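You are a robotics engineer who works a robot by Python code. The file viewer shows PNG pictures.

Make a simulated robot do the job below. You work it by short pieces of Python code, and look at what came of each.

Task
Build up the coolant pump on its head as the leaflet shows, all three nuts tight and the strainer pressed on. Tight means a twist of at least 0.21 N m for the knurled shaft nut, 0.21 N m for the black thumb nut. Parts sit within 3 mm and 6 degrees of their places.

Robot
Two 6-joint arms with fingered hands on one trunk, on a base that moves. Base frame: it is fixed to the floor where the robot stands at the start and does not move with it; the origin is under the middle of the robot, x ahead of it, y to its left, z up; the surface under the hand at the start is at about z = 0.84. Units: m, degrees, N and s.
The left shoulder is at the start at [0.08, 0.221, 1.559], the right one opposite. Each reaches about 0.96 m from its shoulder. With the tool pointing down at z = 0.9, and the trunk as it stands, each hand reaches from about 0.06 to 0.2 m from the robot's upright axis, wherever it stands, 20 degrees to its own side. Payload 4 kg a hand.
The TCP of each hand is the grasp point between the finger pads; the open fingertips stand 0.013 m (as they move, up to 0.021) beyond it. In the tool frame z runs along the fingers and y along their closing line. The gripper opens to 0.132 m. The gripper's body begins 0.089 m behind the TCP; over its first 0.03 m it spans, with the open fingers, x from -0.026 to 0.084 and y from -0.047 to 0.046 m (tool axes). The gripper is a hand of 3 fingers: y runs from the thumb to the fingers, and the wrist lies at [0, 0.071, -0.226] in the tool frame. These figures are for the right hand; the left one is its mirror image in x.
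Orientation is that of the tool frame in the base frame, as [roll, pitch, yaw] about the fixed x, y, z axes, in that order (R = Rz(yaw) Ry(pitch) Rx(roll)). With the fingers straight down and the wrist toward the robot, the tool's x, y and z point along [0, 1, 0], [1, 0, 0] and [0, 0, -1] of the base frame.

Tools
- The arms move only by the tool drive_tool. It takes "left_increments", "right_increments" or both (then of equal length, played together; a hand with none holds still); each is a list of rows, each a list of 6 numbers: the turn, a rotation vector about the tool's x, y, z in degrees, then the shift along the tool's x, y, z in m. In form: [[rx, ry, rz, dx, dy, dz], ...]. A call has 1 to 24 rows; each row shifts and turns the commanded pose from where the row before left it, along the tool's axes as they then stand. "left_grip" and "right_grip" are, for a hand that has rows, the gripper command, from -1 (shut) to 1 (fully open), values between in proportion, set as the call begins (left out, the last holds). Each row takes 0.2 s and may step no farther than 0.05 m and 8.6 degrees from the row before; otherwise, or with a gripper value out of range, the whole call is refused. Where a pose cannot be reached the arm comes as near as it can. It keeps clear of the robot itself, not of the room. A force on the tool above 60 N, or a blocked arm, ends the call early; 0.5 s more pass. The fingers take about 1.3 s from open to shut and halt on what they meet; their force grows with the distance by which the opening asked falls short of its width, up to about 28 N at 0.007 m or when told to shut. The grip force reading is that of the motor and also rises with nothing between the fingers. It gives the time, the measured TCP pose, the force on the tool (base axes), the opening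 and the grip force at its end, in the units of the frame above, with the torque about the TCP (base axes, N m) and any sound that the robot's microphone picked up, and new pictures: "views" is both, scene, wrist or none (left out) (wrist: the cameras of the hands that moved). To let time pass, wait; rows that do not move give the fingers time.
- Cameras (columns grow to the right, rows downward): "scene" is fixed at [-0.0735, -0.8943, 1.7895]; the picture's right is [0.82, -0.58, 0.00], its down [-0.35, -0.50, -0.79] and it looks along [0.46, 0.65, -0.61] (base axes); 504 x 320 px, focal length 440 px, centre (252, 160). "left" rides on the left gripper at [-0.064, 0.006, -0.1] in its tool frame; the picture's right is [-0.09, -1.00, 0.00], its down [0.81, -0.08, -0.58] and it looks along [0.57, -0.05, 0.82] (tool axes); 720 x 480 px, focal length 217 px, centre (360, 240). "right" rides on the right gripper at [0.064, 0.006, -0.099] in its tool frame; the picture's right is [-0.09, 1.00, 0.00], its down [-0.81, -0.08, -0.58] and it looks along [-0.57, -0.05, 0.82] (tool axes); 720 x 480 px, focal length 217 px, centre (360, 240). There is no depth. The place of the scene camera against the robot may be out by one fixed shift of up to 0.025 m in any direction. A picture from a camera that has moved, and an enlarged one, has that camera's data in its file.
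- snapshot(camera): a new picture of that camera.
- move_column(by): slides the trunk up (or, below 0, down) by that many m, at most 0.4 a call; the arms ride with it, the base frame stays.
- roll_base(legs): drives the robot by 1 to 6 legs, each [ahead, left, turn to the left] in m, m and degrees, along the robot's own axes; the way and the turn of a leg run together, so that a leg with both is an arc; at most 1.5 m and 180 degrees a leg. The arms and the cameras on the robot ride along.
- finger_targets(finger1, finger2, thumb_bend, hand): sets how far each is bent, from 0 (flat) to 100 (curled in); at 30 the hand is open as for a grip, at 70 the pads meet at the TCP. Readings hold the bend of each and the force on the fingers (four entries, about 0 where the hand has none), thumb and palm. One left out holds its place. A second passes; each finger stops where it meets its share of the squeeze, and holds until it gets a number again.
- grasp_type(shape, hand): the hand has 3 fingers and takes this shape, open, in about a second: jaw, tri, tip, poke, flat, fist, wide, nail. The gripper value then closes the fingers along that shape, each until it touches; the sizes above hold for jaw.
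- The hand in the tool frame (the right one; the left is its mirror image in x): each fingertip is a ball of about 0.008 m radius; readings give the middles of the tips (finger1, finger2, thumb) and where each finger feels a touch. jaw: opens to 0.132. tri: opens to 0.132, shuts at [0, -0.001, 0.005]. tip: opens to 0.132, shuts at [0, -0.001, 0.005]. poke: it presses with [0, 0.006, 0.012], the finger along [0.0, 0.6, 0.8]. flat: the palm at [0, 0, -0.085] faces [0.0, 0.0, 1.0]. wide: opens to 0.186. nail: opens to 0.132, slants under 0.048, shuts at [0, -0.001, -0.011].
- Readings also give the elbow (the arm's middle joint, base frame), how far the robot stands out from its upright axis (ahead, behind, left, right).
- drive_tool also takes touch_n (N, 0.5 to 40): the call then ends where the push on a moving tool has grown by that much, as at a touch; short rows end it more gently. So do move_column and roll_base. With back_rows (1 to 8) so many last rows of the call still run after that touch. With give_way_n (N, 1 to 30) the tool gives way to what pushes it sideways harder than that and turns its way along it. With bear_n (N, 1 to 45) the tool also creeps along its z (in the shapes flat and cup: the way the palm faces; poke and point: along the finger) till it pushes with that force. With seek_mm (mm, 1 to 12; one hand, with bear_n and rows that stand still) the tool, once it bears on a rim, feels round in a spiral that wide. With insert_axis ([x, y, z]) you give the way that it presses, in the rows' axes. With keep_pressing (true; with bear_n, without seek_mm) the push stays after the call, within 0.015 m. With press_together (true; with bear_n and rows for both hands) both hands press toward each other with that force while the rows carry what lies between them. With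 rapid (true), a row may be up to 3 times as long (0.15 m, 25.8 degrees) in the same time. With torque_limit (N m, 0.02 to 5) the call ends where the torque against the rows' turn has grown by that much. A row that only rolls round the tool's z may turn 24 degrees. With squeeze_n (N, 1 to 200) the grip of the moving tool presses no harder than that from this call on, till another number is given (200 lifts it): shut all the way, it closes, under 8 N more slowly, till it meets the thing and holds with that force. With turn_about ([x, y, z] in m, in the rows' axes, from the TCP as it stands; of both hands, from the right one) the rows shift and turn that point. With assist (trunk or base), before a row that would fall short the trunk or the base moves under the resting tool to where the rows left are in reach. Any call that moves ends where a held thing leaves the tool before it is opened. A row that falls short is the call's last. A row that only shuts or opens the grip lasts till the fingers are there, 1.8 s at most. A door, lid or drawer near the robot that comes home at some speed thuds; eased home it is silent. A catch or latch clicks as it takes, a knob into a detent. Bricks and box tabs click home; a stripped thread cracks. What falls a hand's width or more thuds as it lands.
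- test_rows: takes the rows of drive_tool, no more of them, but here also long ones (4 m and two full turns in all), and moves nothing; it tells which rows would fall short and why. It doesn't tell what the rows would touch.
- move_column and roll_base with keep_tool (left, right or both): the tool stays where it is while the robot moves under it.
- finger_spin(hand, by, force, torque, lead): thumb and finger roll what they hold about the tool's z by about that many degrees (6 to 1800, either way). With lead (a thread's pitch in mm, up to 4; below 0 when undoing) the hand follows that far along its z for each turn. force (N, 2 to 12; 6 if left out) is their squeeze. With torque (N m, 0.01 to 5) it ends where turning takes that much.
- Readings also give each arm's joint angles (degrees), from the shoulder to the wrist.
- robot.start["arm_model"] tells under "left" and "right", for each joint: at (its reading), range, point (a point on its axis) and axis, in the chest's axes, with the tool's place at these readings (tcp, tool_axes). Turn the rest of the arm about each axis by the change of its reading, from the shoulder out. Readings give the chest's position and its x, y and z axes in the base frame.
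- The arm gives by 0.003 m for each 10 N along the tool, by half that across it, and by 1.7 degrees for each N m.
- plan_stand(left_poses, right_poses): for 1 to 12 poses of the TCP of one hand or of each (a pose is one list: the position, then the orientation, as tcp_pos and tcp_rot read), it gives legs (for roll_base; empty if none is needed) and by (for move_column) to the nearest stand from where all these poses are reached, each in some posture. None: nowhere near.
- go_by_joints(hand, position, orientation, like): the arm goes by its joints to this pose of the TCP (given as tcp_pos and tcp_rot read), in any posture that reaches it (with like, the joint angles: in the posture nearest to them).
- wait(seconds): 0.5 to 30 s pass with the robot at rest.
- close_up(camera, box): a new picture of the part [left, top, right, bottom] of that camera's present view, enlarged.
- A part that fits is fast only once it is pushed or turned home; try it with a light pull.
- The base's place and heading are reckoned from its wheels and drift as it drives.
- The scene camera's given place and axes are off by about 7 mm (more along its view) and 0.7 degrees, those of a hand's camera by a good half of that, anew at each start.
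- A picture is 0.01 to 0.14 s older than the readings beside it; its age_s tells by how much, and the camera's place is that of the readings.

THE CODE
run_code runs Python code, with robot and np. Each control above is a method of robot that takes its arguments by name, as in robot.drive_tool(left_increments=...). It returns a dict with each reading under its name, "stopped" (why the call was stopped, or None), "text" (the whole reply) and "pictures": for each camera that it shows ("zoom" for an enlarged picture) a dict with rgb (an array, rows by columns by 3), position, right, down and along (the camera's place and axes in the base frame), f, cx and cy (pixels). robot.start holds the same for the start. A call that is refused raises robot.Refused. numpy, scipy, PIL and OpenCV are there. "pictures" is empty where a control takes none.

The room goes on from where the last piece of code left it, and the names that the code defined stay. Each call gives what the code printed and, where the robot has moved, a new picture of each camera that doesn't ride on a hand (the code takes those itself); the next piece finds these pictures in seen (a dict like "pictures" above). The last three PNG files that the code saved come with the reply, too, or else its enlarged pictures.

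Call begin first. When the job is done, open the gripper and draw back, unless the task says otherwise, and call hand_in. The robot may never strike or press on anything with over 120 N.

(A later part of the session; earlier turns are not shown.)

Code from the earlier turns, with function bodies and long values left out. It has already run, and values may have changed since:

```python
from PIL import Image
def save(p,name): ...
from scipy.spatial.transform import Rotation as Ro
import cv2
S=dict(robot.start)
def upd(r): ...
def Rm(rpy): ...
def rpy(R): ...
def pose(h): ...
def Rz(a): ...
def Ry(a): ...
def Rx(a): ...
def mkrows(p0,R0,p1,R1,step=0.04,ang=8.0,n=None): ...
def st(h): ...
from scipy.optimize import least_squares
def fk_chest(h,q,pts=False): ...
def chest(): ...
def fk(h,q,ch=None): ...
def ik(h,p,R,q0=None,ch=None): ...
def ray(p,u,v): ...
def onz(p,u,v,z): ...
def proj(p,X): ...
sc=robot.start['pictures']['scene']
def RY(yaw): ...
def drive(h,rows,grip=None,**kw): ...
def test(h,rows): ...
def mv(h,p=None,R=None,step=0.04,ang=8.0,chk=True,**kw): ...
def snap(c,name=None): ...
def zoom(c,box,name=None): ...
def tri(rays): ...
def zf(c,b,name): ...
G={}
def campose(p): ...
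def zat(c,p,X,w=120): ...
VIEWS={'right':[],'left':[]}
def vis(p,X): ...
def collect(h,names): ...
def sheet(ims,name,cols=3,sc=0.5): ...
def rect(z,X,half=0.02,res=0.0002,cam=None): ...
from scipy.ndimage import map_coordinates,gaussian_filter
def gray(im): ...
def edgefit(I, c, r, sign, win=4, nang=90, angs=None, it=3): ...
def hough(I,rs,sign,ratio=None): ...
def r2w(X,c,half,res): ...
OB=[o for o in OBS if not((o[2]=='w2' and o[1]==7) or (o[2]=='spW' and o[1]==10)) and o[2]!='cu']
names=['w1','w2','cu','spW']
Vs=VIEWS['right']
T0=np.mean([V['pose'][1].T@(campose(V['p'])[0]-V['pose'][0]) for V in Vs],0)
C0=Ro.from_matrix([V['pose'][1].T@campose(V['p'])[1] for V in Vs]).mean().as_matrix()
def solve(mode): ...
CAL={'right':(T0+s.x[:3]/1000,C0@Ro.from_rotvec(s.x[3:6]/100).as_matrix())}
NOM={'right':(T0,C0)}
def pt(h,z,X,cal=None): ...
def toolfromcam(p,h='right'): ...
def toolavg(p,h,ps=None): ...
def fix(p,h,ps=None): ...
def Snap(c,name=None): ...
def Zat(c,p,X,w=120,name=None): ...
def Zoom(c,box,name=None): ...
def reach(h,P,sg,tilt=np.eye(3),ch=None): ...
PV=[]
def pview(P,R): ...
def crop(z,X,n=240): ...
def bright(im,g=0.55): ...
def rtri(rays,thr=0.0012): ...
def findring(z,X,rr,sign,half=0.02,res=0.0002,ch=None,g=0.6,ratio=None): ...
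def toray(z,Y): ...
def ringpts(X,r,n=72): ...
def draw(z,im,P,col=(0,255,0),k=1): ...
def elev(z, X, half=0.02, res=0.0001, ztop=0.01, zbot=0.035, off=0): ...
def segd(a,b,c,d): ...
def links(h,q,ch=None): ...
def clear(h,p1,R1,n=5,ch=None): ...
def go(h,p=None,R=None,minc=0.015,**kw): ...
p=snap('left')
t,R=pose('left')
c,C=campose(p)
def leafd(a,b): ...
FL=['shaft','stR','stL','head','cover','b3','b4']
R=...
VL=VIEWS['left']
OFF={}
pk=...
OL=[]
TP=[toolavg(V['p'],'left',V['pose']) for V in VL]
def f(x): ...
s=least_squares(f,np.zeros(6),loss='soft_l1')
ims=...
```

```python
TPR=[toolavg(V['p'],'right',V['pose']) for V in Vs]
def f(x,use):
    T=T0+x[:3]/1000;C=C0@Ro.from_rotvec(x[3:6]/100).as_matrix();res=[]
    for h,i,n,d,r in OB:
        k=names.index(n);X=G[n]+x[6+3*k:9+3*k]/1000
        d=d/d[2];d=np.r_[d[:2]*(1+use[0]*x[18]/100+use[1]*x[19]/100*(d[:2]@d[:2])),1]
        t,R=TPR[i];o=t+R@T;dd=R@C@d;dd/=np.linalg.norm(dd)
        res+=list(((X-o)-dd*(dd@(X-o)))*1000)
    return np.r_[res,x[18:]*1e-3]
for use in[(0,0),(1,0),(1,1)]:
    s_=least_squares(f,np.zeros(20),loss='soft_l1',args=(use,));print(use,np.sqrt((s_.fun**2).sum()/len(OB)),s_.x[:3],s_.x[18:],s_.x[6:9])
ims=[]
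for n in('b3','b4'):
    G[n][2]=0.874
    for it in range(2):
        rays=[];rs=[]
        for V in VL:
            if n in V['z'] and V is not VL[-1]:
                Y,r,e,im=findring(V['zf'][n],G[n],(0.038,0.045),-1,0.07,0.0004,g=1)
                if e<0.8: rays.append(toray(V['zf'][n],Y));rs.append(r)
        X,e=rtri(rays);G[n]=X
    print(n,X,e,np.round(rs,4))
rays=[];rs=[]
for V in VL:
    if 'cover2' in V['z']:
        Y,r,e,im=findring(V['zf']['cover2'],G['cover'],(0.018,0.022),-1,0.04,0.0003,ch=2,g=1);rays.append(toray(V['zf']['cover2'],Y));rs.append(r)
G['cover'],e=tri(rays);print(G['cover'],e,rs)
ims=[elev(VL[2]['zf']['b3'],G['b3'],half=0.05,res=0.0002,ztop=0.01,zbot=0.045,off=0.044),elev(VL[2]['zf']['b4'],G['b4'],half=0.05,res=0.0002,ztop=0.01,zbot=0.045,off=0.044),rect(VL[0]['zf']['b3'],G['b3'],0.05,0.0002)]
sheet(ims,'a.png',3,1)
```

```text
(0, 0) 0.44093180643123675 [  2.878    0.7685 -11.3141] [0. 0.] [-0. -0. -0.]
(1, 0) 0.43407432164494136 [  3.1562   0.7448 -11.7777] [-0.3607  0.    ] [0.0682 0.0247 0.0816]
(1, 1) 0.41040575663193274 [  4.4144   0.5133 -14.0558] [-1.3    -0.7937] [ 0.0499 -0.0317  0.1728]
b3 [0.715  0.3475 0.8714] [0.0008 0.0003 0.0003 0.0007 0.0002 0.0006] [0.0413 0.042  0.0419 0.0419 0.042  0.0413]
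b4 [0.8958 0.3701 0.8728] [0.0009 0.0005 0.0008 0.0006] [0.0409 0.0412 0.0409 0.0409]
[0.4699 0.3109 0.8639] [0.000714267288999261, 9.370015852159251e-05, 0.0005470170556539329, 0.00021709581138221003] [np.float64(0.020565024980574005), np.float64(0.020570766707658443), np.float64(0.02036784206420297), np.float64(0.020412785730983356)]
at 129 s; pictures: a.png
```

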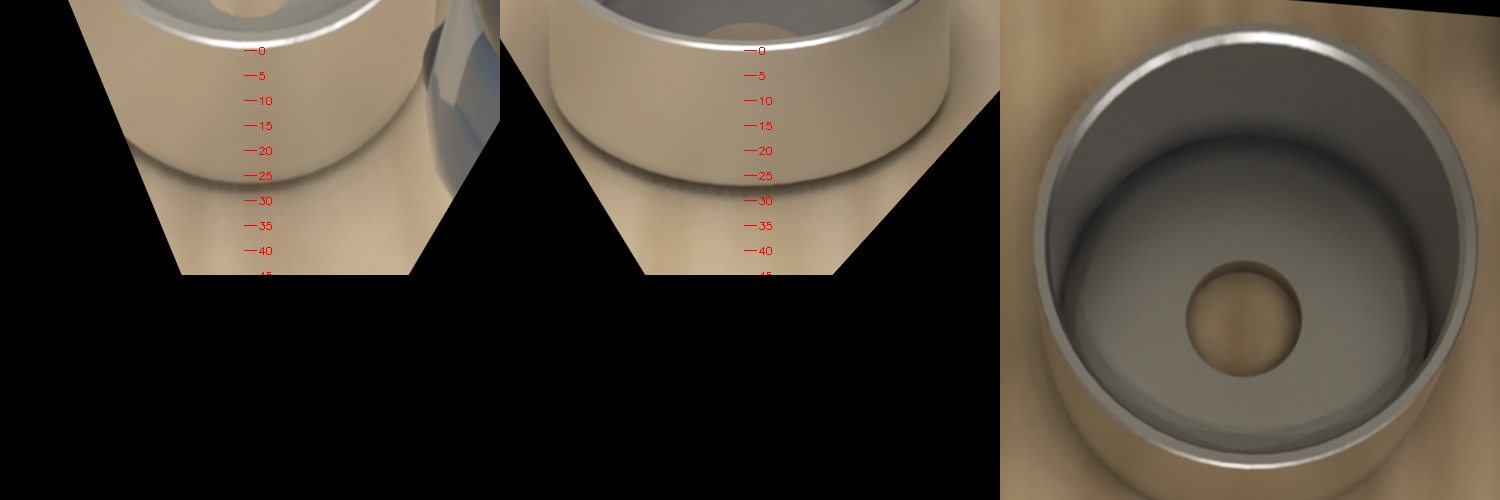

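```python
def RT(yaw,tx=0,ty=0): return RY(yaw)@Rx(tx)@Ry(ty)
for P,yaw in[((0.53,0.25,0.99),-115),((0.50,0.25,0.99),-105),((0.42,0.25,0.99),-75),((0.39,0.24,0.99),-65)]:
    R=RT(yaw,0,35);q,e=ik('left',np.array(P),R);print(P,yaw,R[:,2],q.round(0),round(e,1),clear('left',P,R))
```

```text
(0.53, 0.25, 0.99) -115 [-0.2424 -0.5198 -0.8192] [  12.    8.    0.   92.   23.  -75. -172.] 115.9 (np.float64(0.105), 'wrist', 'stL')
(0.5, 0.25, 0.99) -105 [-0.1485 -0.554  -0.8192] [  14.    2.    0.   99.   23.  -73. -172.] 92.8 (np.float64(0.091), 'wrist', 'stL')
(0.42, 0.25, 0.99) -75 [ 0.1485 -0.554  -0.8192] [  22.  -17.    0.  114.   25.  -59. -172.] 33.4 (np.float64(0.097), 'wrist', 'stL')
(0.39, 0.24, 0.99) -65 [ 0.2424 -0.5198 -0.8192] [  24.  -25.    0.  118.   27.  -52. -172.] 15.1 (np.float64(0.109), 'wrist', 'stL')
at 129 s; pictures: none, as the robot has not moved
```

```python
go('left',[0.56,0.33,1.06],Ry(-15)@RY(-10))
go('left',[0.58,0.35,0.96],Ry(-20)@RY(40))
go('left',[0.58,0.35,0.95],Ry(-24)@RY(110))
go('left',[0.58,0.35,0.97],Ry(-15)@RY(180))
go('left',[0.56,0.33,1.0],RY(235))
OBSP=(np.array([0.53,0.26,0.99]),RT(-115,0,35))
go('left',*OBSP);st('left')
go('right',[0.528,-0.144,0.93],RY(-110));st('right')
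pl=Snap('left','a.png');pr=Snap('right','b.png')
```

```text
left pos [0.5281 0.2599 0.9895] rot [180.0, -35.0, -115.1] F [0.5, 0.1, -0.2] T [-0.01, 0.0, 0.02] w 0.132 gf 0.0 J [23.1, 14.7, 0.0, 76.7, 50.8, -85.0, 143.1] stop None
right pos [ 0.5304 -0.1456  0.9294] rot [-179.9, 0.2, -110.3] F [0.5, 0.1, 0.4] T [-0.02, 0.02, 0.02] w 0.1318 gf 0.0 J [-14.8, 1.9, 0.0, 89.7, -25.4, -59.4, -138.2] stop None
at 143 s; pictures: scene, a.png, b.png
```

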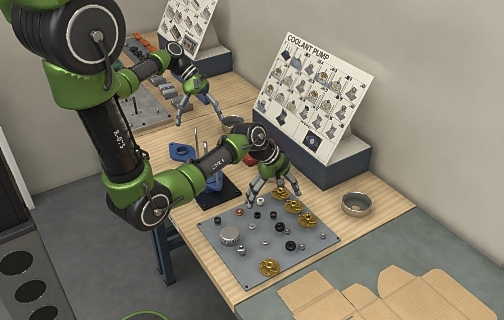

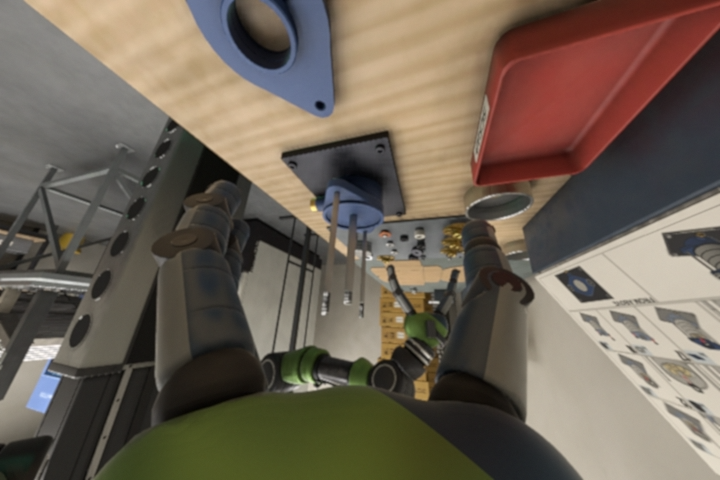

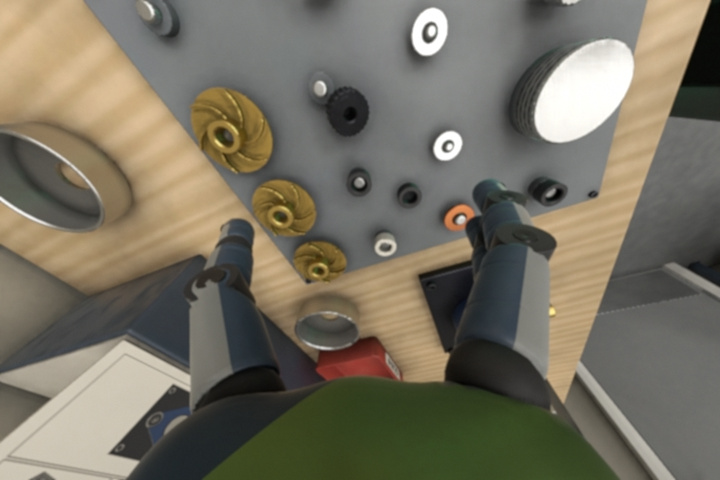

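```python
def gw(w): return float(np.clip(-1+2*w/0.132,-1,1))
def hold(h,w=None,n=1,**kw):
    return drive(h,[[0]*6]*n,grip=None if w is None else gw(w),**kw)
def rel(h,d,step=0.04,R1=None,R0=None,**kw):
    p0,Rr=pose(h);R0=Rr if R0 is None else R0
    rows=mkrows(p0,R0,p0+np.array(d,float),R0 if R1 is None else R1,step)
    r=drive(h,rows,**kw)
    if r['stopped']: print('STOPPED',r['stopped'])
    return r
def look(h,X,rr,sign=-1,w=120,half=0.012,name=None,**kw):
    p=Snap(h);z=Zat(h,p,X,w)
    Y,r,e,im=findring(z,X,rr,sign,half,**kw)
    t,R=z['tool']
    print('seen',Y,'r %.4f e %.2f'%(r,e),'in tool',(R.T@(Y-t))*1000,'tilt',np.degrees(R[:2,2]).round(2))
    a=z['rgb'].copy();a=bright(a,0.75).copy();draw(z,a,ringpts(Y,r))
    if name: Image.fromarray(a).save(name)
    return Y,z,a
yaw=-100
hold('right',0.034)
go('right',[G['spC'][0]+0.002,G['spC'][1],0.93],RY(yaw))
go('right',[G['spC'][0]+0.002,G['spC'][1],0.90],RY(yaw));st('right')
Y,z,a=look('right',G['spC'],(0.0058,0.0072),name='a.png')
print(z['tool'][0],S['right_fingertips'])
```

```text
right pos [ 0.3852 -0.0651  0.9009] rot [-179.9, -0.1, -100.0] F [-0.4, -0.7, 0.2] T [0.02, 0.01, 0.0] w 0.0335 gf 0.1 J [-35.9, -13.6, 0.0, 100.1, -32.3, -60.5, -124.5] stop None
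seen [ 0.3832 -0.0649  0.8695] r 0.0065 e 0.34 in tool [ 1.0889  1.8549 30.8381] tilt [ 0.07 -0.11]
[ 0.3852 -0.0641  0.9003] [[0.0121, 0.0248, 0.0054], [-0.0121, 0.0256, 0.0049], [0.0004, -0.0256, 0.0041]]
at 148 s; pictures: scene, a.png
```

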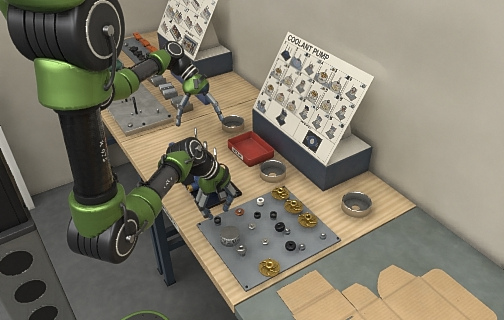

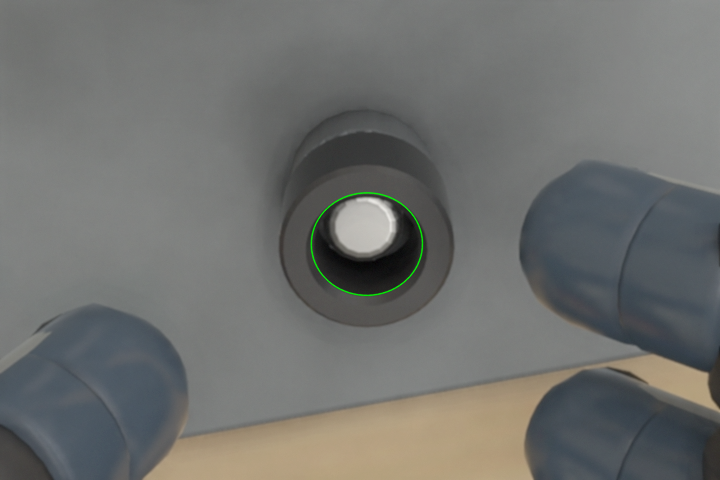

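```python
def tmove(h,d,step=0.01,**kw):
    d=np.array(d,float);n=max(1,int(np.ceil(np.linalg.norm(d)/step)))
    r=drive(h,[[0,0,0]+[float(x) for x in d/n]]*n,**kw)
    if r['stopped']: print('STOPPED',r['stopped'])
    return r
tmove('right',[0.0011,-0.0003,0.0]);tmove('right',[0,0,0.0305],step=0.005,touch_n=4);st('right')
Y,z,a=look('right',G['spC'],(0.0058,0.0072),name='a.png')
r=drive('right',[[0]*6],grip=-1,squeeze_n=8);print(r['text'])
Y,z,a=look('right',G['spC'],(0.0058,0.0072),name='b.png')
```

```text
right pos [ 0.3846 -0.0645  0.8695] rot [-179.9, -0.1, -100.0] F [0.9, -0.3, -0.4] T [0.01, 0.0, -0.01] w 0.0335 gf 0.0 J [-35.8, -12.6, 0.0, 94.0, -34.0, -56.2, -121.3] stop None
seen [ 0.3828 -0.0659  0.8695] r 0.0065 e 0.31 in tool [ 1.2527  1.6542 -0.4549] tilt [ 0.03 -0.19]
time_s: 152.1
left_tcp_pos: [0.5279, 0.2603, 0.9894]
left_tcp_rot: [179.9, -35.0, -115.1]
left_contact_force: [-0.4, 0.2, 0.2]
left_mean force: [-0.03, 0.05, 0.02]
left_wrist_torque: [0.01, 0.04, -0.03]
left_gripper_width: 0.132
left_gripper_force: 0.1
left_shape: jaw
left_bend: [30.0, 30.0, 30.0]
left_finger forces: [0.1, 0.0, 0.1, 0.0, 0.0, 0.1]
left_fingertips: [[-0.0121, 0.0742, 0.0051], [0.0122, 0.0748, 0.0051], [-0.0001, -0.0743, 0.004]]
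left_joint angles: [23.1, 14.7, 0.0, 76.6, 50.8, -85.0, 143.0]
left_elbow: [0.1999, 0.2737, 1.2043]
right_tcp_pos: [0.3849, -0.0647, 0.8694]
right_tcp_rot: [-179.9, -0.1, -100.0]
right_contact_force: [1.5, -0.1, 0.7]
right_mean force: [0.02, 0.07, 0.11]
right_wrist_torque: [0.02, -0.01, 0.02]
right_gripper_width: 0.0136
right_gripper_force: 5.5
right_shape: tip
right_bend: [66.0, 67.0, 66.0]
right_finger forces: [3.6, 1.4, 0.0, 0.1, 5.7, 0.0]
right_fingertips: [[0.0121, 0.0153, 0.0055], [-0.0118, 0.0123, 0.0042], [0.0, -0.0138, 0.004]]
right_touch: [[0.0079, 0.01, 0.0046], [-0.0083, 0.0093, 0.0042], [-0.0016, -0.007, 0.004]]
right_joint angles: [-35.8, -12.6, 0.0, 94.0, -34.0, -56.1, -121.3]
right_elbow: [0.0464, -0.247, 1.1864]
right joints allow a turn about the tool's z of: [100.0, -30.0]
trunk travel left (down, up): [-0.811, 0.029]
robot x, y, heading: [-0.001, 0.0008, -0.1]
stands out: [0.61, 0.29, 0.474, 0.32]
chest position: [0.0028, 0.001, 1.5578]
chest axes: [[1.0, 0.0, -0.002], [0.0, 1.0, -0.0005], [0.002, 0.0005, 1.0]]
seen [ 0.3817 -0.0658  0.8695] r 0.0065 e 0.27 in tool [ 1.1478  3.0303 -0.5872] tilt [ 0.05 -0.17]
at 152 s; pictures: scene, a.png, b.png
```

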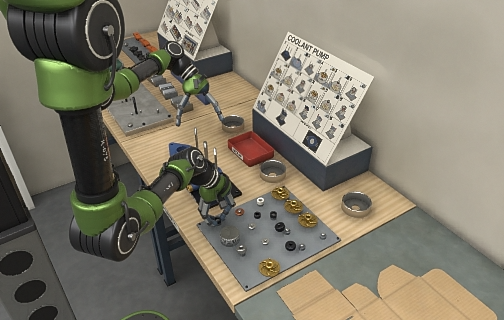

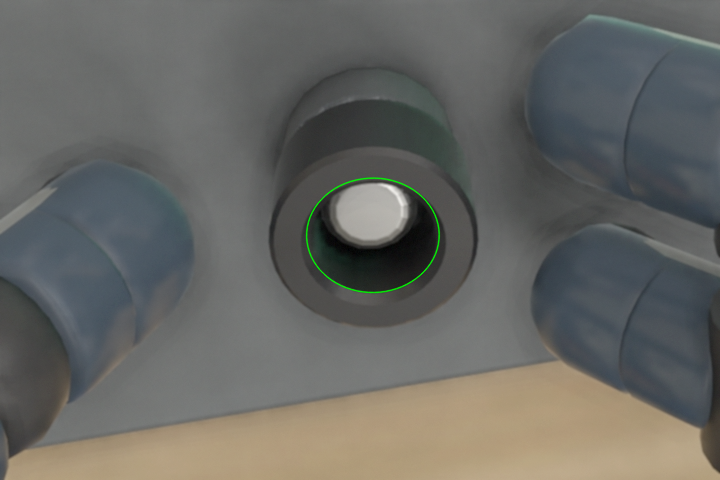

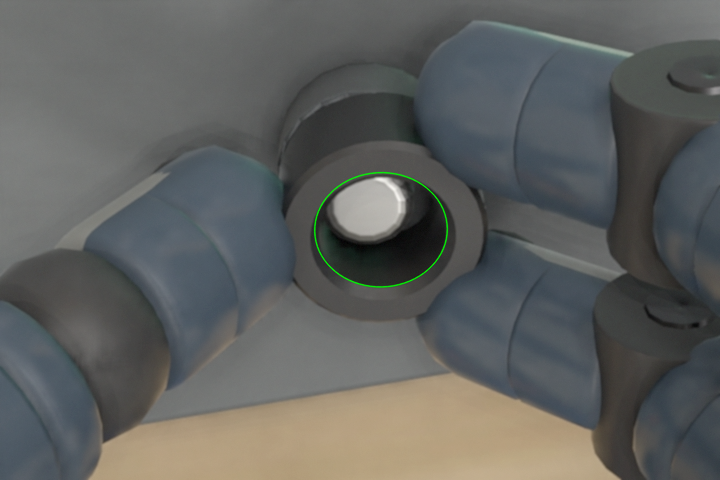

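```python
tmove('right',[0,0,-0.03],step=0.008);st('right')
def inhand(h,Xt,rr,sign=-1,w=120,half=0.012,name=None,**kw):
    p=Snap(h);t,R=p['tool'];Y,z,a=look(h,t+R@np.array(Xt),rr,sign,w,half,name,**kw)
    t,R=z['tool'];return R.T@(Y-t),z,a
H,z,a=inhand('right',[0.001,0.003,-0.0006],(0.0058,0.0072))
go('right',[0.40,-0.07,1.075],RY(-100))
YAW=-120
R=RY(YAW);go('right',G['shaft']-R@H+[0,0,0.055],R);st('right')
go('right',G['shaft']-R@H+[0,0,0.0115+0.008],R,step=0.01);st('right')
H,z,a=inhand('right',H,(0.0058,0.0072))
def showalign(h,z,a,pts,name):
    for X,r,col in pts: draw(z,a,ringpts(X,r),col)
    Image.fromarray(a).save(name)
t,R=z['tool'];print('part-shaft',(t+R@H-G['shaft'])*1000)
showalign('right',z,a,[(G['shaft'],0.005,(255,0,0))],'a.png')
def side(X,name='b.png',w=120,h='left'):
    p=Snap(h);z=Zat(h,p,X,w)
    if name: Image.fromarray(bright(z['rgb'],0.8)[::-1,::-1]).save(name)
    return z
zl=side(G['shaft'])
zs=zat('scene',sc,G['shaft'],84);save(zs,'c.png')
```

```text
right pos [ 0.3848 -0.0646  0.8992] rot [-179.9, -0.1, -100.0] F [0.4, 0.5, -0.7] T [0.01, 0.02, -0.02] w 0.0125 gf 8.2 J [-35.7, -13.7, 0.0, 100.0, -32.3, -60.2, -124.5] stop None
seen [ 0.3807 -0.0644  0.8995] r 0.0071 e 0.21 in tool [ 0.2468  3.7348 -0.6033] tilt [ 0.1  -0.15]
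right pos [0.4569 0.097  1.0726] rot [-179.9, -0.3, -120.1] F [0.4, -0.1, -1.1] T [-0.04, -0.03, 0.02] w 0.0125 gf 8.6 J [-48.3, 15.9, 0.0, 95.7, -39.8, -99.3, -112.7] stop None
right pos [0.4574 0.0976 1.0412] rot [-179.9, 0.3, -120.1] F [0.4, 0.1, -0.4] T [-0.01, 0.03, -0.02] w 0.0125 gf 7.4 J [-48.4, 14.9, 0.0, 91.8, -39.3, -95.3, -109.3] stop None
seen [0.4543 0.1005 1.0417] r 0.0072 e 0.29 in tool [-0.1956  3.5945 -0.6009] tilt [0.22 0.19]
part-shaft [ 0.168   0.3785 19.55  ]
at 158 s; pictures: scene, a.png, b.png, c.png
```

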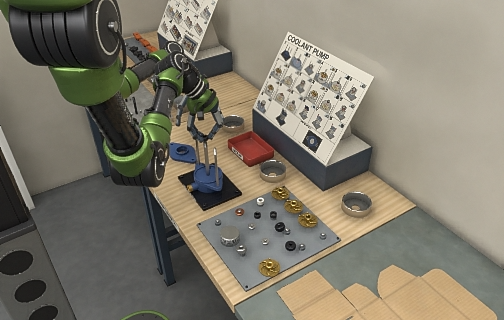

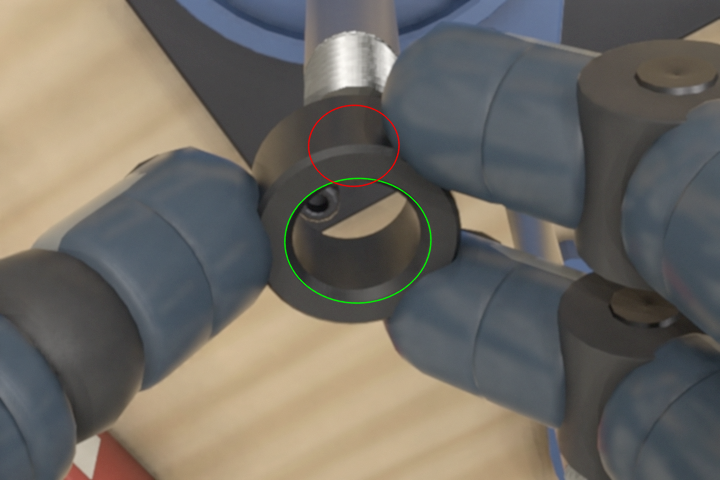

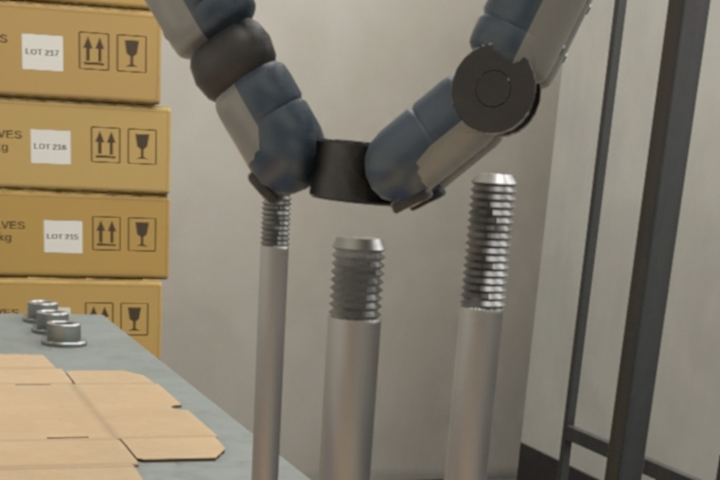

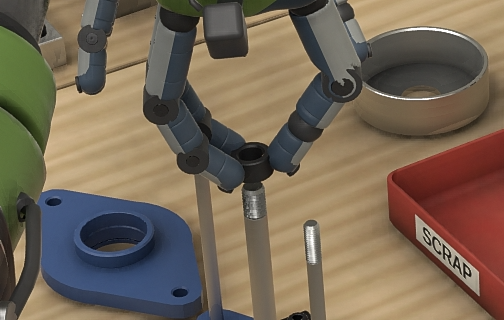

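```python
r=tmove('right',[0,0,0.022],step=0.002,touch_n=3);st('right')
zl=side(G['shaft'],'b.png');p=Snap('right');Zat('right',p,pose('right')[0],120,'a.png');
```

```text
right pos [0.4574 0.0986 1.02  ] rot [-179.9, 0.3, -120.1] F [-2.0, -0.2, 0.6] T [0.02, 0.02, 0.01] w 0.0131 gf 8.4 J [-48.4, 14.5, 0.0, 88.6, -39.1, -92.5, -107.0] stop None
at 161 s; pictures: scene, b.png, a.png
```

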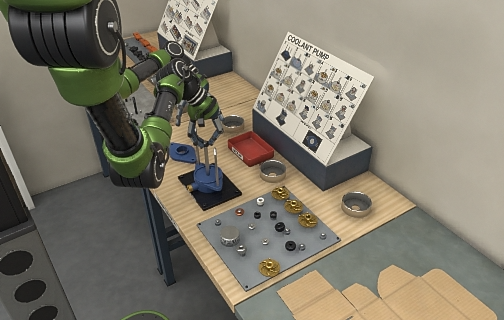

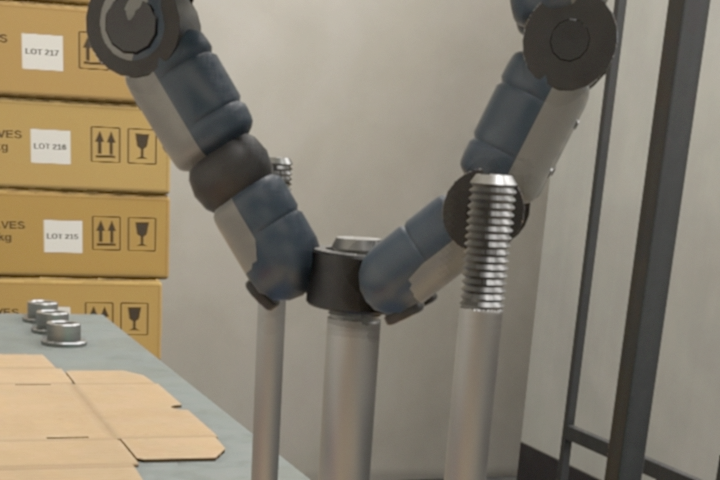

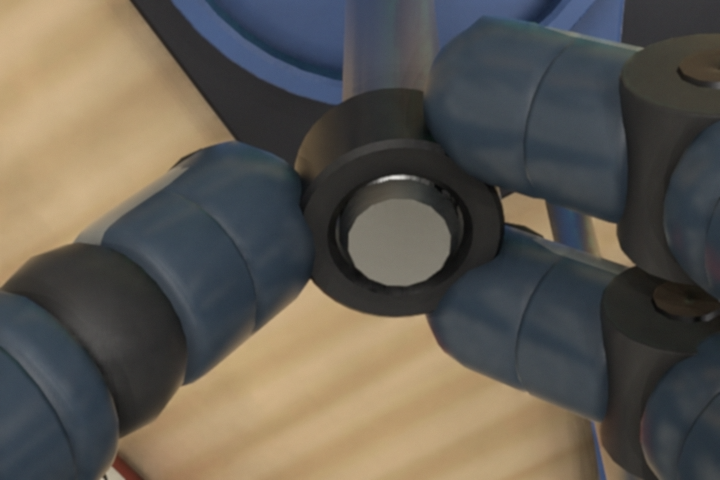

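```python
r=tmove('right',[0,0,0.062],step=0.004,touch_n=4);st('right')
zl=side(G['shaft']+[0,0,-0.02],'b.png',w=210)
```

```text
right pos [0.4572 0.0985 0.9581] rot [-179.9, 0.2, -120.1] F [-4.1, -2.7, 1.6] T [-0.04, 0.01, -0.02] w 0.0128 gf 8.1 J [-48.4, 14.3, 0.0, 78.5, -39.3, -84.6, -100.6] stop None
at 164 s; pictures: scene, b.png
```

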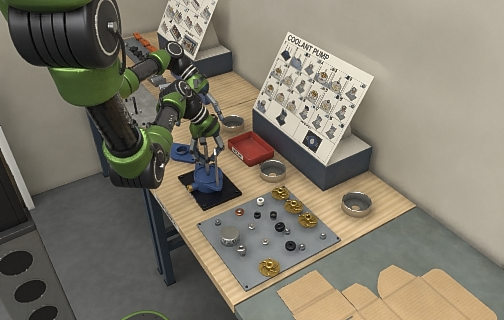

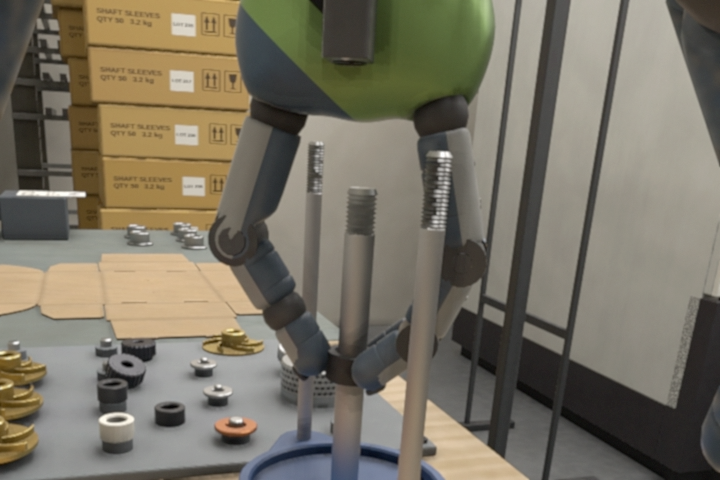

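```python
rel('right',[-0.0006,-0.0004,0]);st('right')
r=tmove('right',[0,0,0.020],step=0.003,touch_n=4);st('right')
zl=side(G['shaft']+[0,0,-0.05],'a.png',w=240)
r=hold('right',0.030);print(r['text'][-500:]);st('right')
zl=side(G['shaft']+[0,0,-0.10],'b.png',w=120)
```

```text
right pos [0.4571 0.0984 0.9582] rot [-179.9, 0.3, -120.1] F [-1.7, -2.3, 0.4] T [0.0, 0.0, 0.02] w 0.0128 gf 7.9 J [-48.4, 14.2, 0.0, 78.7, -39.3, -84.6, -100.6] stop None
right pos [0.4575 0.0984 0.9375] rot [-179.8, 0.3, -120.1] F [-0.9, -2.0, 0.3] T [-0.02, 0.01, -0.01] w 0.0128 gf 8.4 J [-48.5, 14.5, 0.0, 75.0, -39.6, -81.9, -98.3] stop None
tips: [[0.012, 0.0231, 0.0049], [-0.0114, 0.0224, 0.0041], [-0.0001, -0.0239, 0.0039]]
right_joint angles: [-48.4, 14.5, 0.0, 74.9, -39.6, -81.8, -98.2]
right_elbow: [0.1681, -0.1224, 1.2045]
right joints allow a turn about the tool's z of: [70.0, -60.0]
trunk travel left (down, up): [-0.811, 0.029]
robot x, y, heading: [-0.001, 0.0008, -0.1]
stands out: [0.61, 0.29, 0.475, 0.32]
chest position: [0.0032, 0.002, 1.5591]
chest axes: [[1.0, 0.0, -0.0021], [0.0, 1.0, -0.0012], [0.0021, 0.0012, 1.0]]
right pos [0.4579 0.0987 0.9371] rot [-179.8, 0.4, -120.1] F [-0.2, -0.2, -0.1] T [0.01, -0.02, 0.02] w 0.0301 gf 0.1 J [-48.4, 14.5, 0.0, 74.9, -39.6, -81.8, -98.2] stop None
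at 168 s; pictures: scene, a.png, b.png
```

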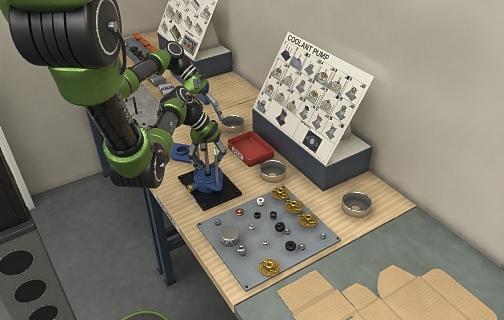

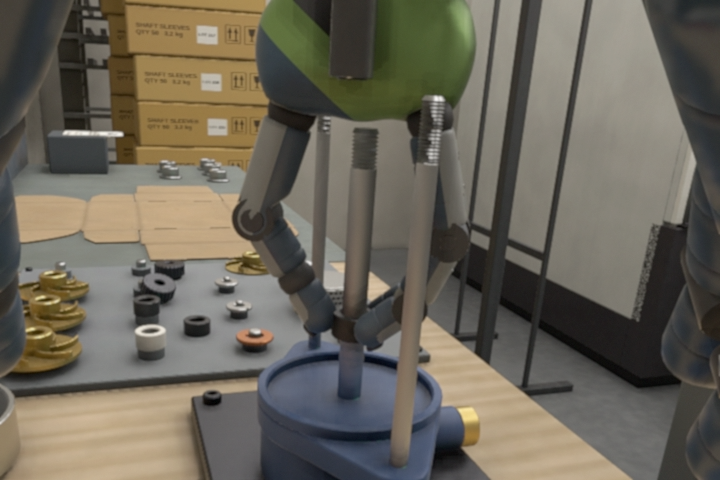

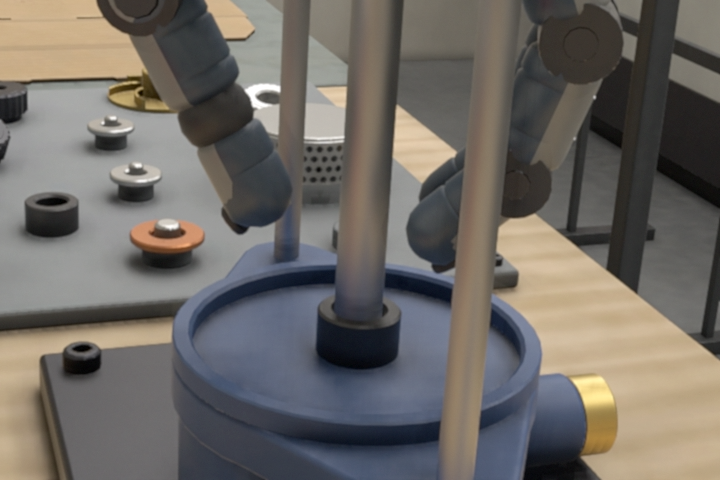

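```python
r=tmove('right',[0,0,-0.14],step=0.02,touch_n=6);st('right')
go('right',[0.60,0.0,1.07],RY(-110))
hold('right',0.125)
p=Snap('right','a.png')
def chd(dz): c,C=chest();return c+[0,0,dz],C
for dz in(0,-0.05,-0.1,-0.15,-0.2):
    print(dz,[ (lambda q,e:(round(e,1),int(q[3]),int(q[5])))(*ik('right',np.array(P),RY(y),[-30,20,0,60,-30,-70,-120],chd(dz))) for P,y in[((0.665,0.02,0.87),-110),((0.665,0.02,0.87),-130),((0.775,-0.26,0.87),-130),((0.454,0.1,1.08),-120),((0.454,0.1,1.08),-95)]])
```

```text
right pos [0.459  0.0986 1.077 ] rot [-179.8, 0.4, -120.1] F [-0.1, 0.2, 0.8] T [0.01, 0.03, -0.01] w 0.0305 gf 0.1 J [-48.3, 16.1, 0.0, 96.3, -39.7, -99.5, -112.9] stop None
0 [(np.float64(18.3), 12, -34), (np.float64(29.3), 12, -45), (np.float64(56.1), 12, -25), (np.float64(0.0), 95, -99), (np.float64(0.0), 101, -87)]
-0.05 [(np.float64(0.0), 26, -46), (np.float64(7.7), 12, -53), (np.float64(32.3), 12, -31), (np.float64(0.0), 100, -105), (np.float64(0.0), 106, -93)]
-0.1 [(np.float64(0.0), 47, -57), (np.float64(0.0), 36, -66), (np.float64(12.4), 12, -38), (np.float64(0.0), 104, -111), (np.float64(0.0), 110, -100)]
-0.15 [(np.float64(0.0), 58, -66), (np.float64(0.0), 50, -75), (np.float64(0.0), 26, -50), (np.float64(5.5), 108, -114), (np.float64(0.0), 113, -106)]
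-0.2 [(np.float64(0.0), 66, -73), (np.float64(0.0), 60, -82), (np.float64(0.0), 43, -60), (np.float64(22.1), 112, -114), (np.float64(0.0), 115, -112)]
at 177 s; pictures: scene, a.png
```

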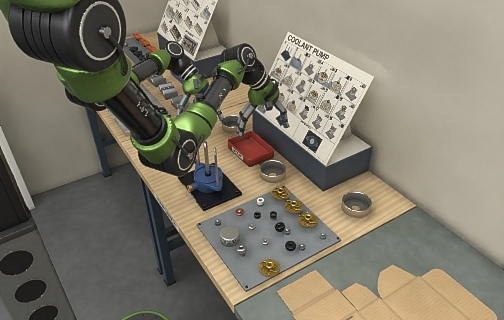

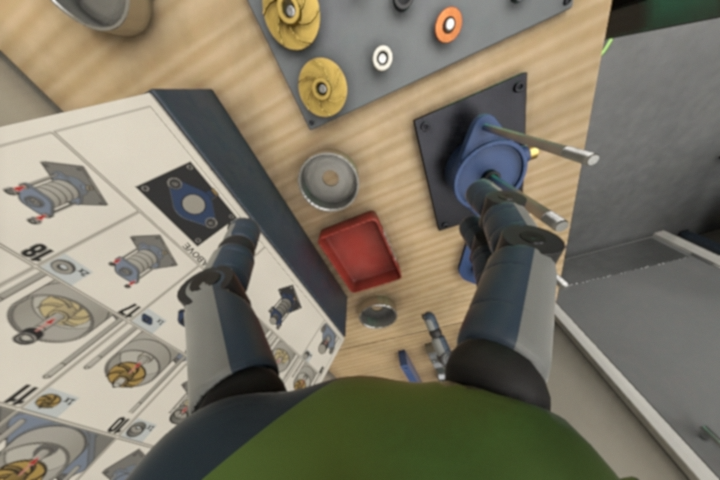

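```python
print(onz(p,192,90,0.841),onz(p,213,89,0.841),onz(p,345,292,0.841),onz(p,373,212,0.875),onz(p,321,229,0.875))
G['b1']=onz(p,329,182,0.8725)
Y,z,a=look('right',G['b1'],(0.039,0.043),half=0.055,res=0.0003,g=1,name='a.png');G['b1']=Y
r=upd(robot.move_column(by=-0.08,keep_tool='both'));st('right');st('left');print(S['chest position'])
print(clear('right',G['b1'],RY(-120)))
```

```text
[ 0.7616 -0.1506  0.841 ] [ 0.7367 -0.14    0.841 ] [0.7613 0.2698 0.841 ] [0.617 0.092 0.875] [0.707  0.0838 0.875 ]
seen [0.6573 0.0236 0.8725] r 0.0412 e 0.30 in tool [-44.6638 -48.203  195.6789] tilt [-0.43 -0.01]
right pos [ 0.599  -0.0019  1.0695] rot [179.6, -0.1, -110.0] F [-0.4, 0.5, -0.2] T [0.02, 0.0, 0.0] w 0.1257 gf 0.1 J [-28.3, 25.5, 0.0, 94.6, -28.6, -90.9, -139.7] stop None
left pos [0.5283 0.2611 0.9891] rot [-180.0, -34.9, -115.1] F [0.0, 0.4, -0.1] T [0.01, -0.01, -0.02] w 0.132 gf 0.1 J [23.2, 14.9, 0.0, 89.5, 50.7, -93.3, 153.1] stop None
[0.0044, 0.0017, 1.4791]
(np.float64(0.043), 'fore', 'stR')
at 179 s; pictures: scene, a.png
```

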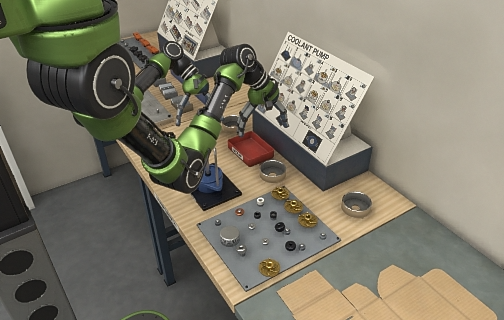

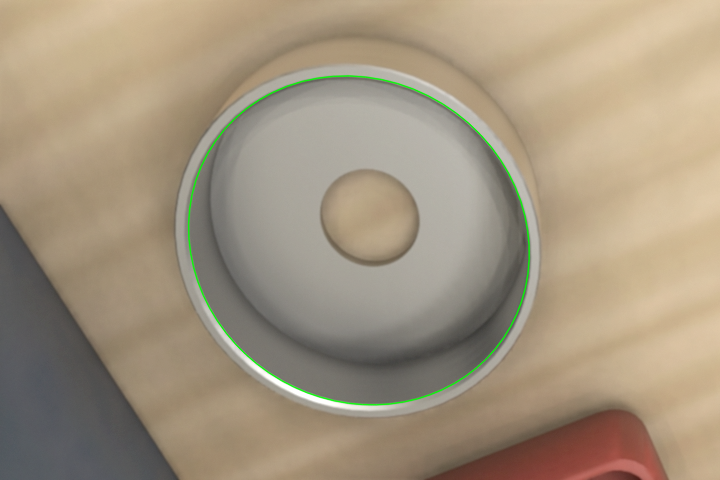

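```python
hold('right',0.104)
R=RY(-125)
go('right',[0.645,0.0236,0.95],R)
go('right',G['b1']+[0,0,0.035],R,step=0.015);st('right')
Y,z,a=look('right',G['b1'],(0.039,0.043),w=210,half=0.055,res=0.0003,g=1,name='a.png')
zl=side(G['b1'],'b.png')
```

```text
right pos [0.6559 0.0236 0.9073] rot [180.0, -0.1, -125.0] F [-0.4, 0.6, -0.3] T [0.0, -0.01, 0.01] w 0.1055 gf 0.0 J [-28.9, 35.8, 0.0, 49.9, -37.9, -70.0, -107.8] stop None
seen [0.6576 0.0234 0.8725] r 0.0410 e 0.29 in tool [-0.2087 -1.516  34.7465] tilt [-0.04 -0.06]
at 182 s; pictures: scene, a.png, b.png
```

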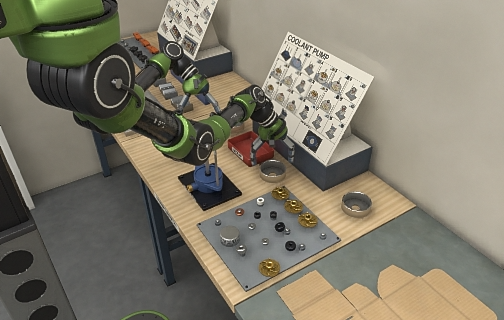

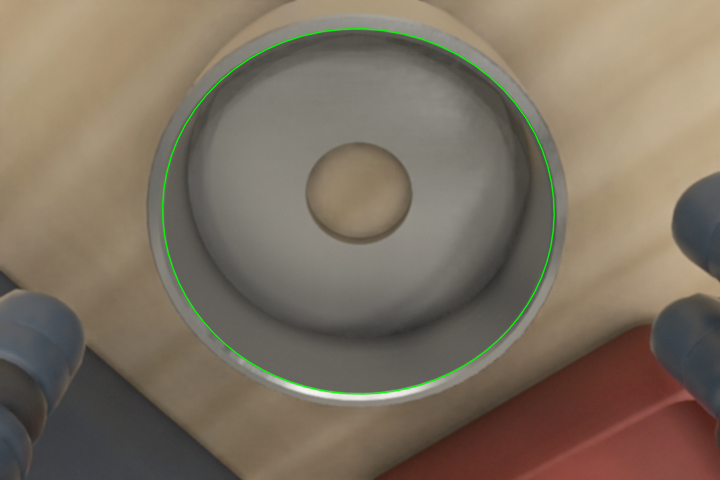

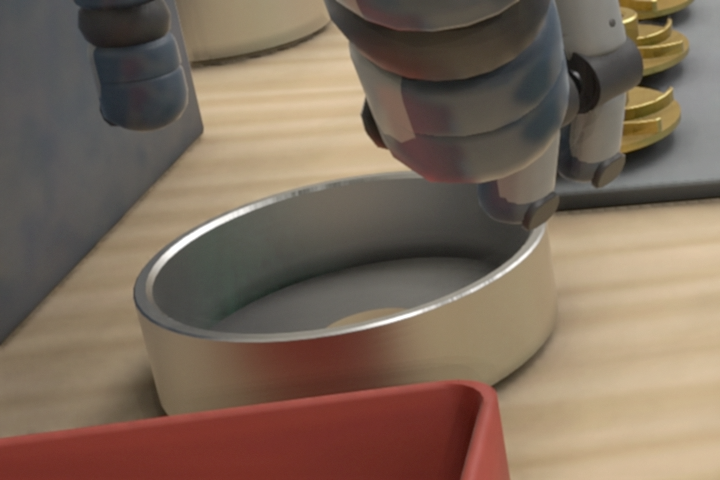

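```python
tmove('right',[-0.0002,-0.002,0.0]);tmove('right',[0,0,0.0355],step=0.005,touch_n=4);st('right')
Y,z,a=look('right',G['b1'],(0.039,0.043),w=270,half=0.055,res=0.0003,g=1)
r=drive('right',[[0]*6],grip=-1,squeeze_n=16);hold('right',n=3);st('right');print(S['right_finger forces'],S['right_fingertips'],S.get('right_touch'))
tmove('right',[0,0,-0.02],step=0.005);upd(robot.wait(seconds=0.6));st('right');print(S['right_mean force'])
H,z,a=inhand('right',[0,0,-0.0005],(0.039,0.043),w=270,half=0.055,res=0.0003,g=1,name='a.png')
zl=side(G['b1']+[0,0,0.01],'b.png')
```

```text
right pos [0.6579 0.0229 0.8708] rot [179.9, -0.1, -125.0] F [-0.8, 1.5, 0.3] T [-0.02, -0.02, 0.01] w 0.1055 gf 0.0 J [-28.8, 38.9, 0.0, 38.2, -40.2, -63.3, -102.0] stop None
seen [0.6576 0.023  0.8725] r 0.0405 e 0.34 in tool [ 0.9964 -0.2768 -2.3154] tilt [-0.14  0.  ]
right pos [0.6577 0.0229 0.8726] rot [179.9, -0.1, -125.0] F [0.4, 0.3, -0.5] T [-0.03, -0.04, -0.01] w 0.08 gf 16.1 J [-28.7, 38.7, 0.0, 38.6, -40.1, -63.4, -102.2] stop None
[8.5, 7.9, 0.0, 0.0, 16.4, 0.0] [[0.0116, 0.0477, 0.005], [-0.0114, 0.0481, 0.0049], [0.0001, -0.0496, 0.0037]] [[0.0107, 0.0429, 0.0047], [-0.0098, 0.0419, 0.0056], [-0.0008, -0.0446, 0.0042]]
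right pos [0.6571 0.0224 0.8924] rot [179.9, -0.1, -125.0] F [0.5, -0.1, -3.5] T [0.02, 0.0, -0.01] w 0.08 gf 15.7 J [-28.7, 36.8, 0.0, 45.7, -38.6, -67.4, -105.8] stop None
[0.23, 0.33, -3.66]
seen [0.6567 0.0225 0.8928] r 0.0412 e 0.30 in tool [ 0.4171 -0.0219 -0.4996] tilt [-0.11 -0.  ]
at 192 s; pictures: scene, a.png, b.png
```

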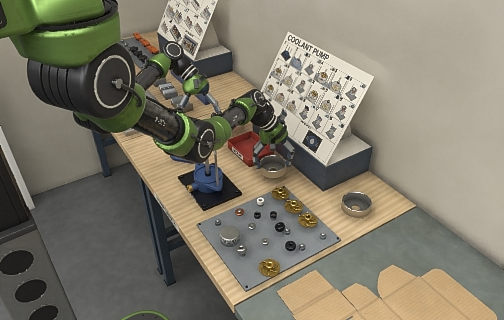

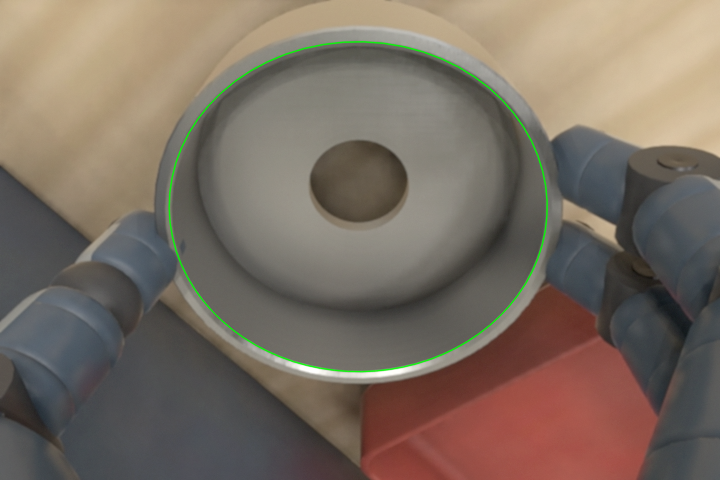

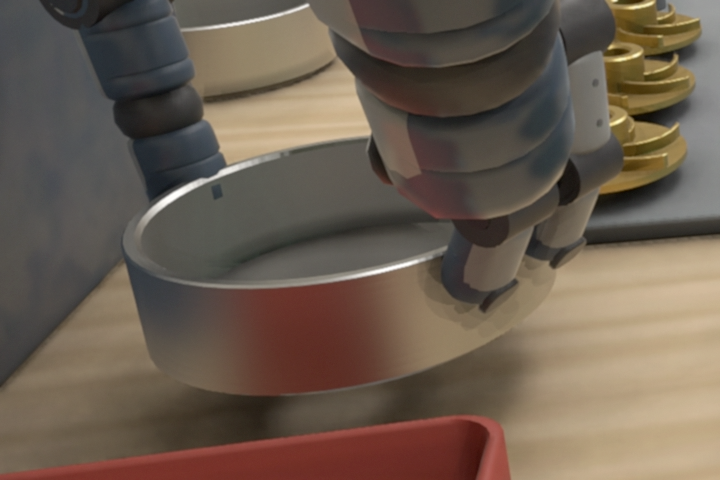

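```python
go('right',[0.645,0.02,1.0],RY(-120),step=0.02)
go('right',[0.58,0.07,1.08],RY(-120),step=0.025)
R=RY(-120);SH=np.array([0.4540,0.0999,1.0221])
go('right',SH-R@H+[0,0,0.058],R,step=0.02);st('right')
H,z,a=inhand('right',H,(0.039,0.043),w=270,half=0.055,res=0.0003,g=1)
t,R=z['tool'];print('part-shaft',(t+R@H-SH)*1000)
r=tmove('right',[0,0,0.09],step=0.006,touch_n=4);st('right')
H,z,a=inhand('right',H,(0.039,0.043),w=270,half=0.055,res=0.0003,g=1)
t,R=z['tool'];print('part-shaft',(t+R@H-SH)*1000)
showalign('right',z,a,[(SH,0.005,(255,0,0))],'a.png')
zl=side(SH+[0,0,-0.06],'b.png',w=150)
```

```text
right pos [0.4522 0.1008 1.081 ] rot [179.8, -0.1, -119.9] F [0.0, 0.5, -4.2] T [0.01, -0.02, 0.0] w 0.08 gf 15.9 J [-49.1, 20.7, 0.0, 104.2, -42.0, -109.6, -121.2] stop None
seen [0.4518 0.1007 1.0807] r 0.0410 e 0.27 in tool [ 0.5882 -0.164  -0.4997] tilt [-0.2 -0. ]
part-shaft [-2.164   0.8266 58.6124]
right pos [0.4523 0.1018 0.9895] rot [179.7, -0.1, -119.8] F [0.0, 0.2, -3.7] T [-0.02, 0.0, 0.04] w 0.08 gf 15.9 J [-48.9, 15.7, 0.0, 95.4, -39.6, -99.1, -112.0] stop None
seen [0.4519 0.101  0.9899] r 0.0411 e 0.26 in tool [ 0.6246 -0.1954 -0.4998] tilt [-0.25  0.04]
part-shaft [ -2.0597   1.1224 -32.1857]
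at 201 s; pictures: scene, a.png, b.png
```

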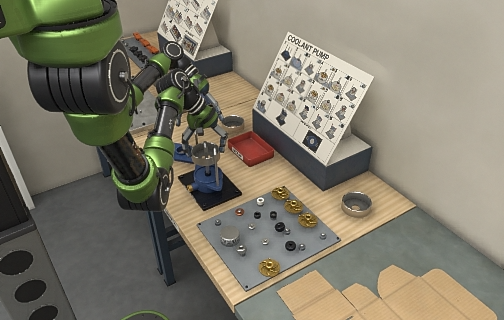

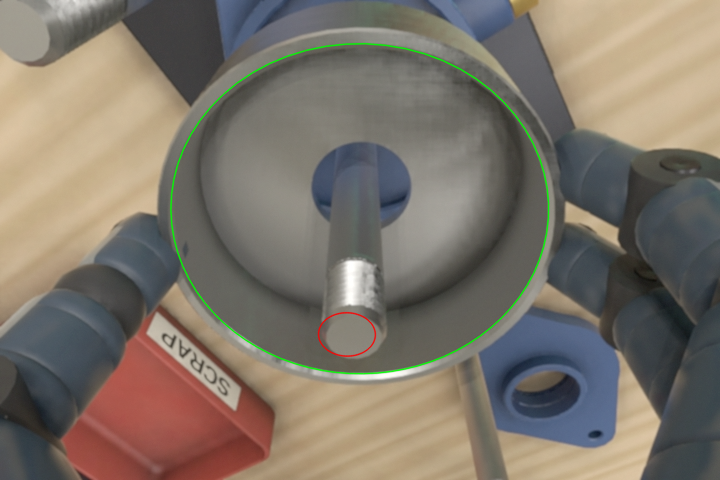

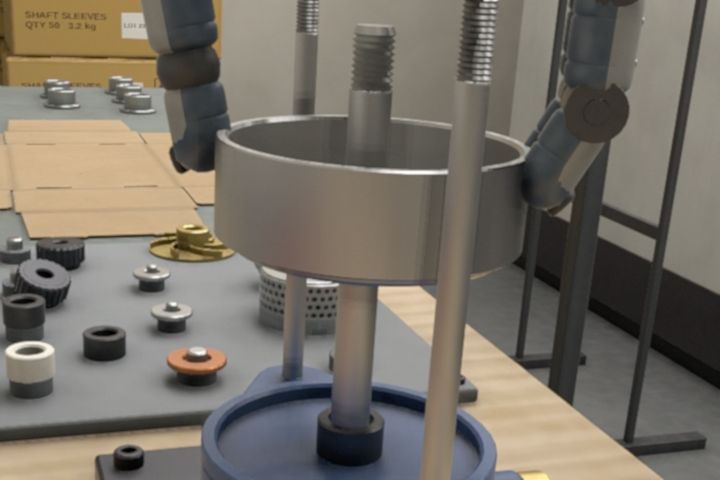

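```python
def ringscore(z,X,r,win=0.0016,res=0.00005,rtol=0.0):
    half=r+win+0.001;im=rect(z,X,half,res);n=im.shape[0]
    J=np.log(gaussian_filter(im.astype(np.float32),(2,2,0))+15)
    gy,gx=np.gradient(J,axis=(0,1));A=np.linspace(0,2*np.pi,72,endpoint=False);ca,sa=np.cos(A),np.sin(A)
    def sc_(cx,cy,rr):
        xs=np.clip(np.rint(cx[...,None]+rr*ca).astype(int),0,n-1);ys=np.clip(np.rint(cy[...,None]+rr*sa).astype(int),0,n-1)
        g=np.linalg.norm(gx[ys,xs]*ca[:,None]+gy[ys,xs]*sa[:,None],axis=-1)
        t=np.linalg.norm(-gx[ys,xs]*sa[:,None]+gy[ys,xs]*ca[:,None],axis=-1)
        return np.sqrt(np.clip(g-t,0,0.06)).mean(-1)
    k=np.arange(-win/res,win/res+1);cx,cy=np.meshgrid(n/2-.5+k,n/2-.5+k);best=(-1,)
    for rr in (np.arange(r-rtol,r+rtol+1e-9,0.0001) if rtol else [r]):
        s_=sc_(cx,cy,rr/res);j=np.unravel_index(s_.argmax(),s_.shape)
        if s_[j]>best[0]: best=(s_[j],(cx[j],cy[j]),rr)
    s_,c,rr=best;im=bright(im,0.8).copy();cv2.circle(im,(int(c[0]*16),int(c[1]*16)),int(rr/res*16),(0,255,0),1,cv2.LINE_AA,4)
    return r2w(X,c,half,res),rr,s_,cv2.resize(im,(200,200),interpolation=cv2.INTER_AREA)
ims=[];TO=[]
for n,r0 in(('shaft',0.0048),('stR',0.0030),('stL',0.0030)):
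    for i,d in enumerate(PV):
        Y,r,s_,im=ringscore(d['z'][n],G[n],r0,rtol=0.0003);ims.append(im);print(n,i,((Y-G[n])*1000).round(2),round(r,4),round(s_,3));TO.append((n,i,Y,s_))
sheet(ims,'a.png',6,1)
```

```text
shaft 0 [-0.05 -0.15  0.  ] 0.0049 0.157
shaft 1 [-0.7  -0.45  0.  ] 0.005 0.238
shaft 2 [0.6 1.  0. ] 0.0049 0.169
shaft 3 [0.25 0.95 0.  ] 0.0049 0.174
shaft 4 [0.5 1.4 0. ] 0.0049 0.165
shaft 5 [ 0.1  -0.55  0.  ] 0.0049 0.197
stR 0 [-0.05 -0.7   0.  ] 0.0029 0.245
stR 1 [-0.7  -0.55  0.  ] 0.0029 0.169
stR 2 [0.2 0.7 0. ] 0.0029 0.185
stR 3 [0.25 0.65 0.  ] 0.003 0.232
stR 4 [0.2  0.85 0.  ] 0.0029 0.156
stR 5 [ 0.25 -0.9   0.  ] 0.003 0.221
stL 0 [-0.05 -0.05  0.  ] 0.0028 0.14
stL 1 [-0.75 -0.4   0.  ] 0.0031 0.176
stL 2 [0.55 1.3  0.  ] 0.0029 0.221
stL 3 [-0.95 -0.65  0.  ] 0.0027 0.101
stL 4 [0.6 1.6 0. ] 0.0028 0.186
stL 5 [ 0.2  -0.35  0.  ] 0.0029 0.148
at 201 s; pictures: a.png
```

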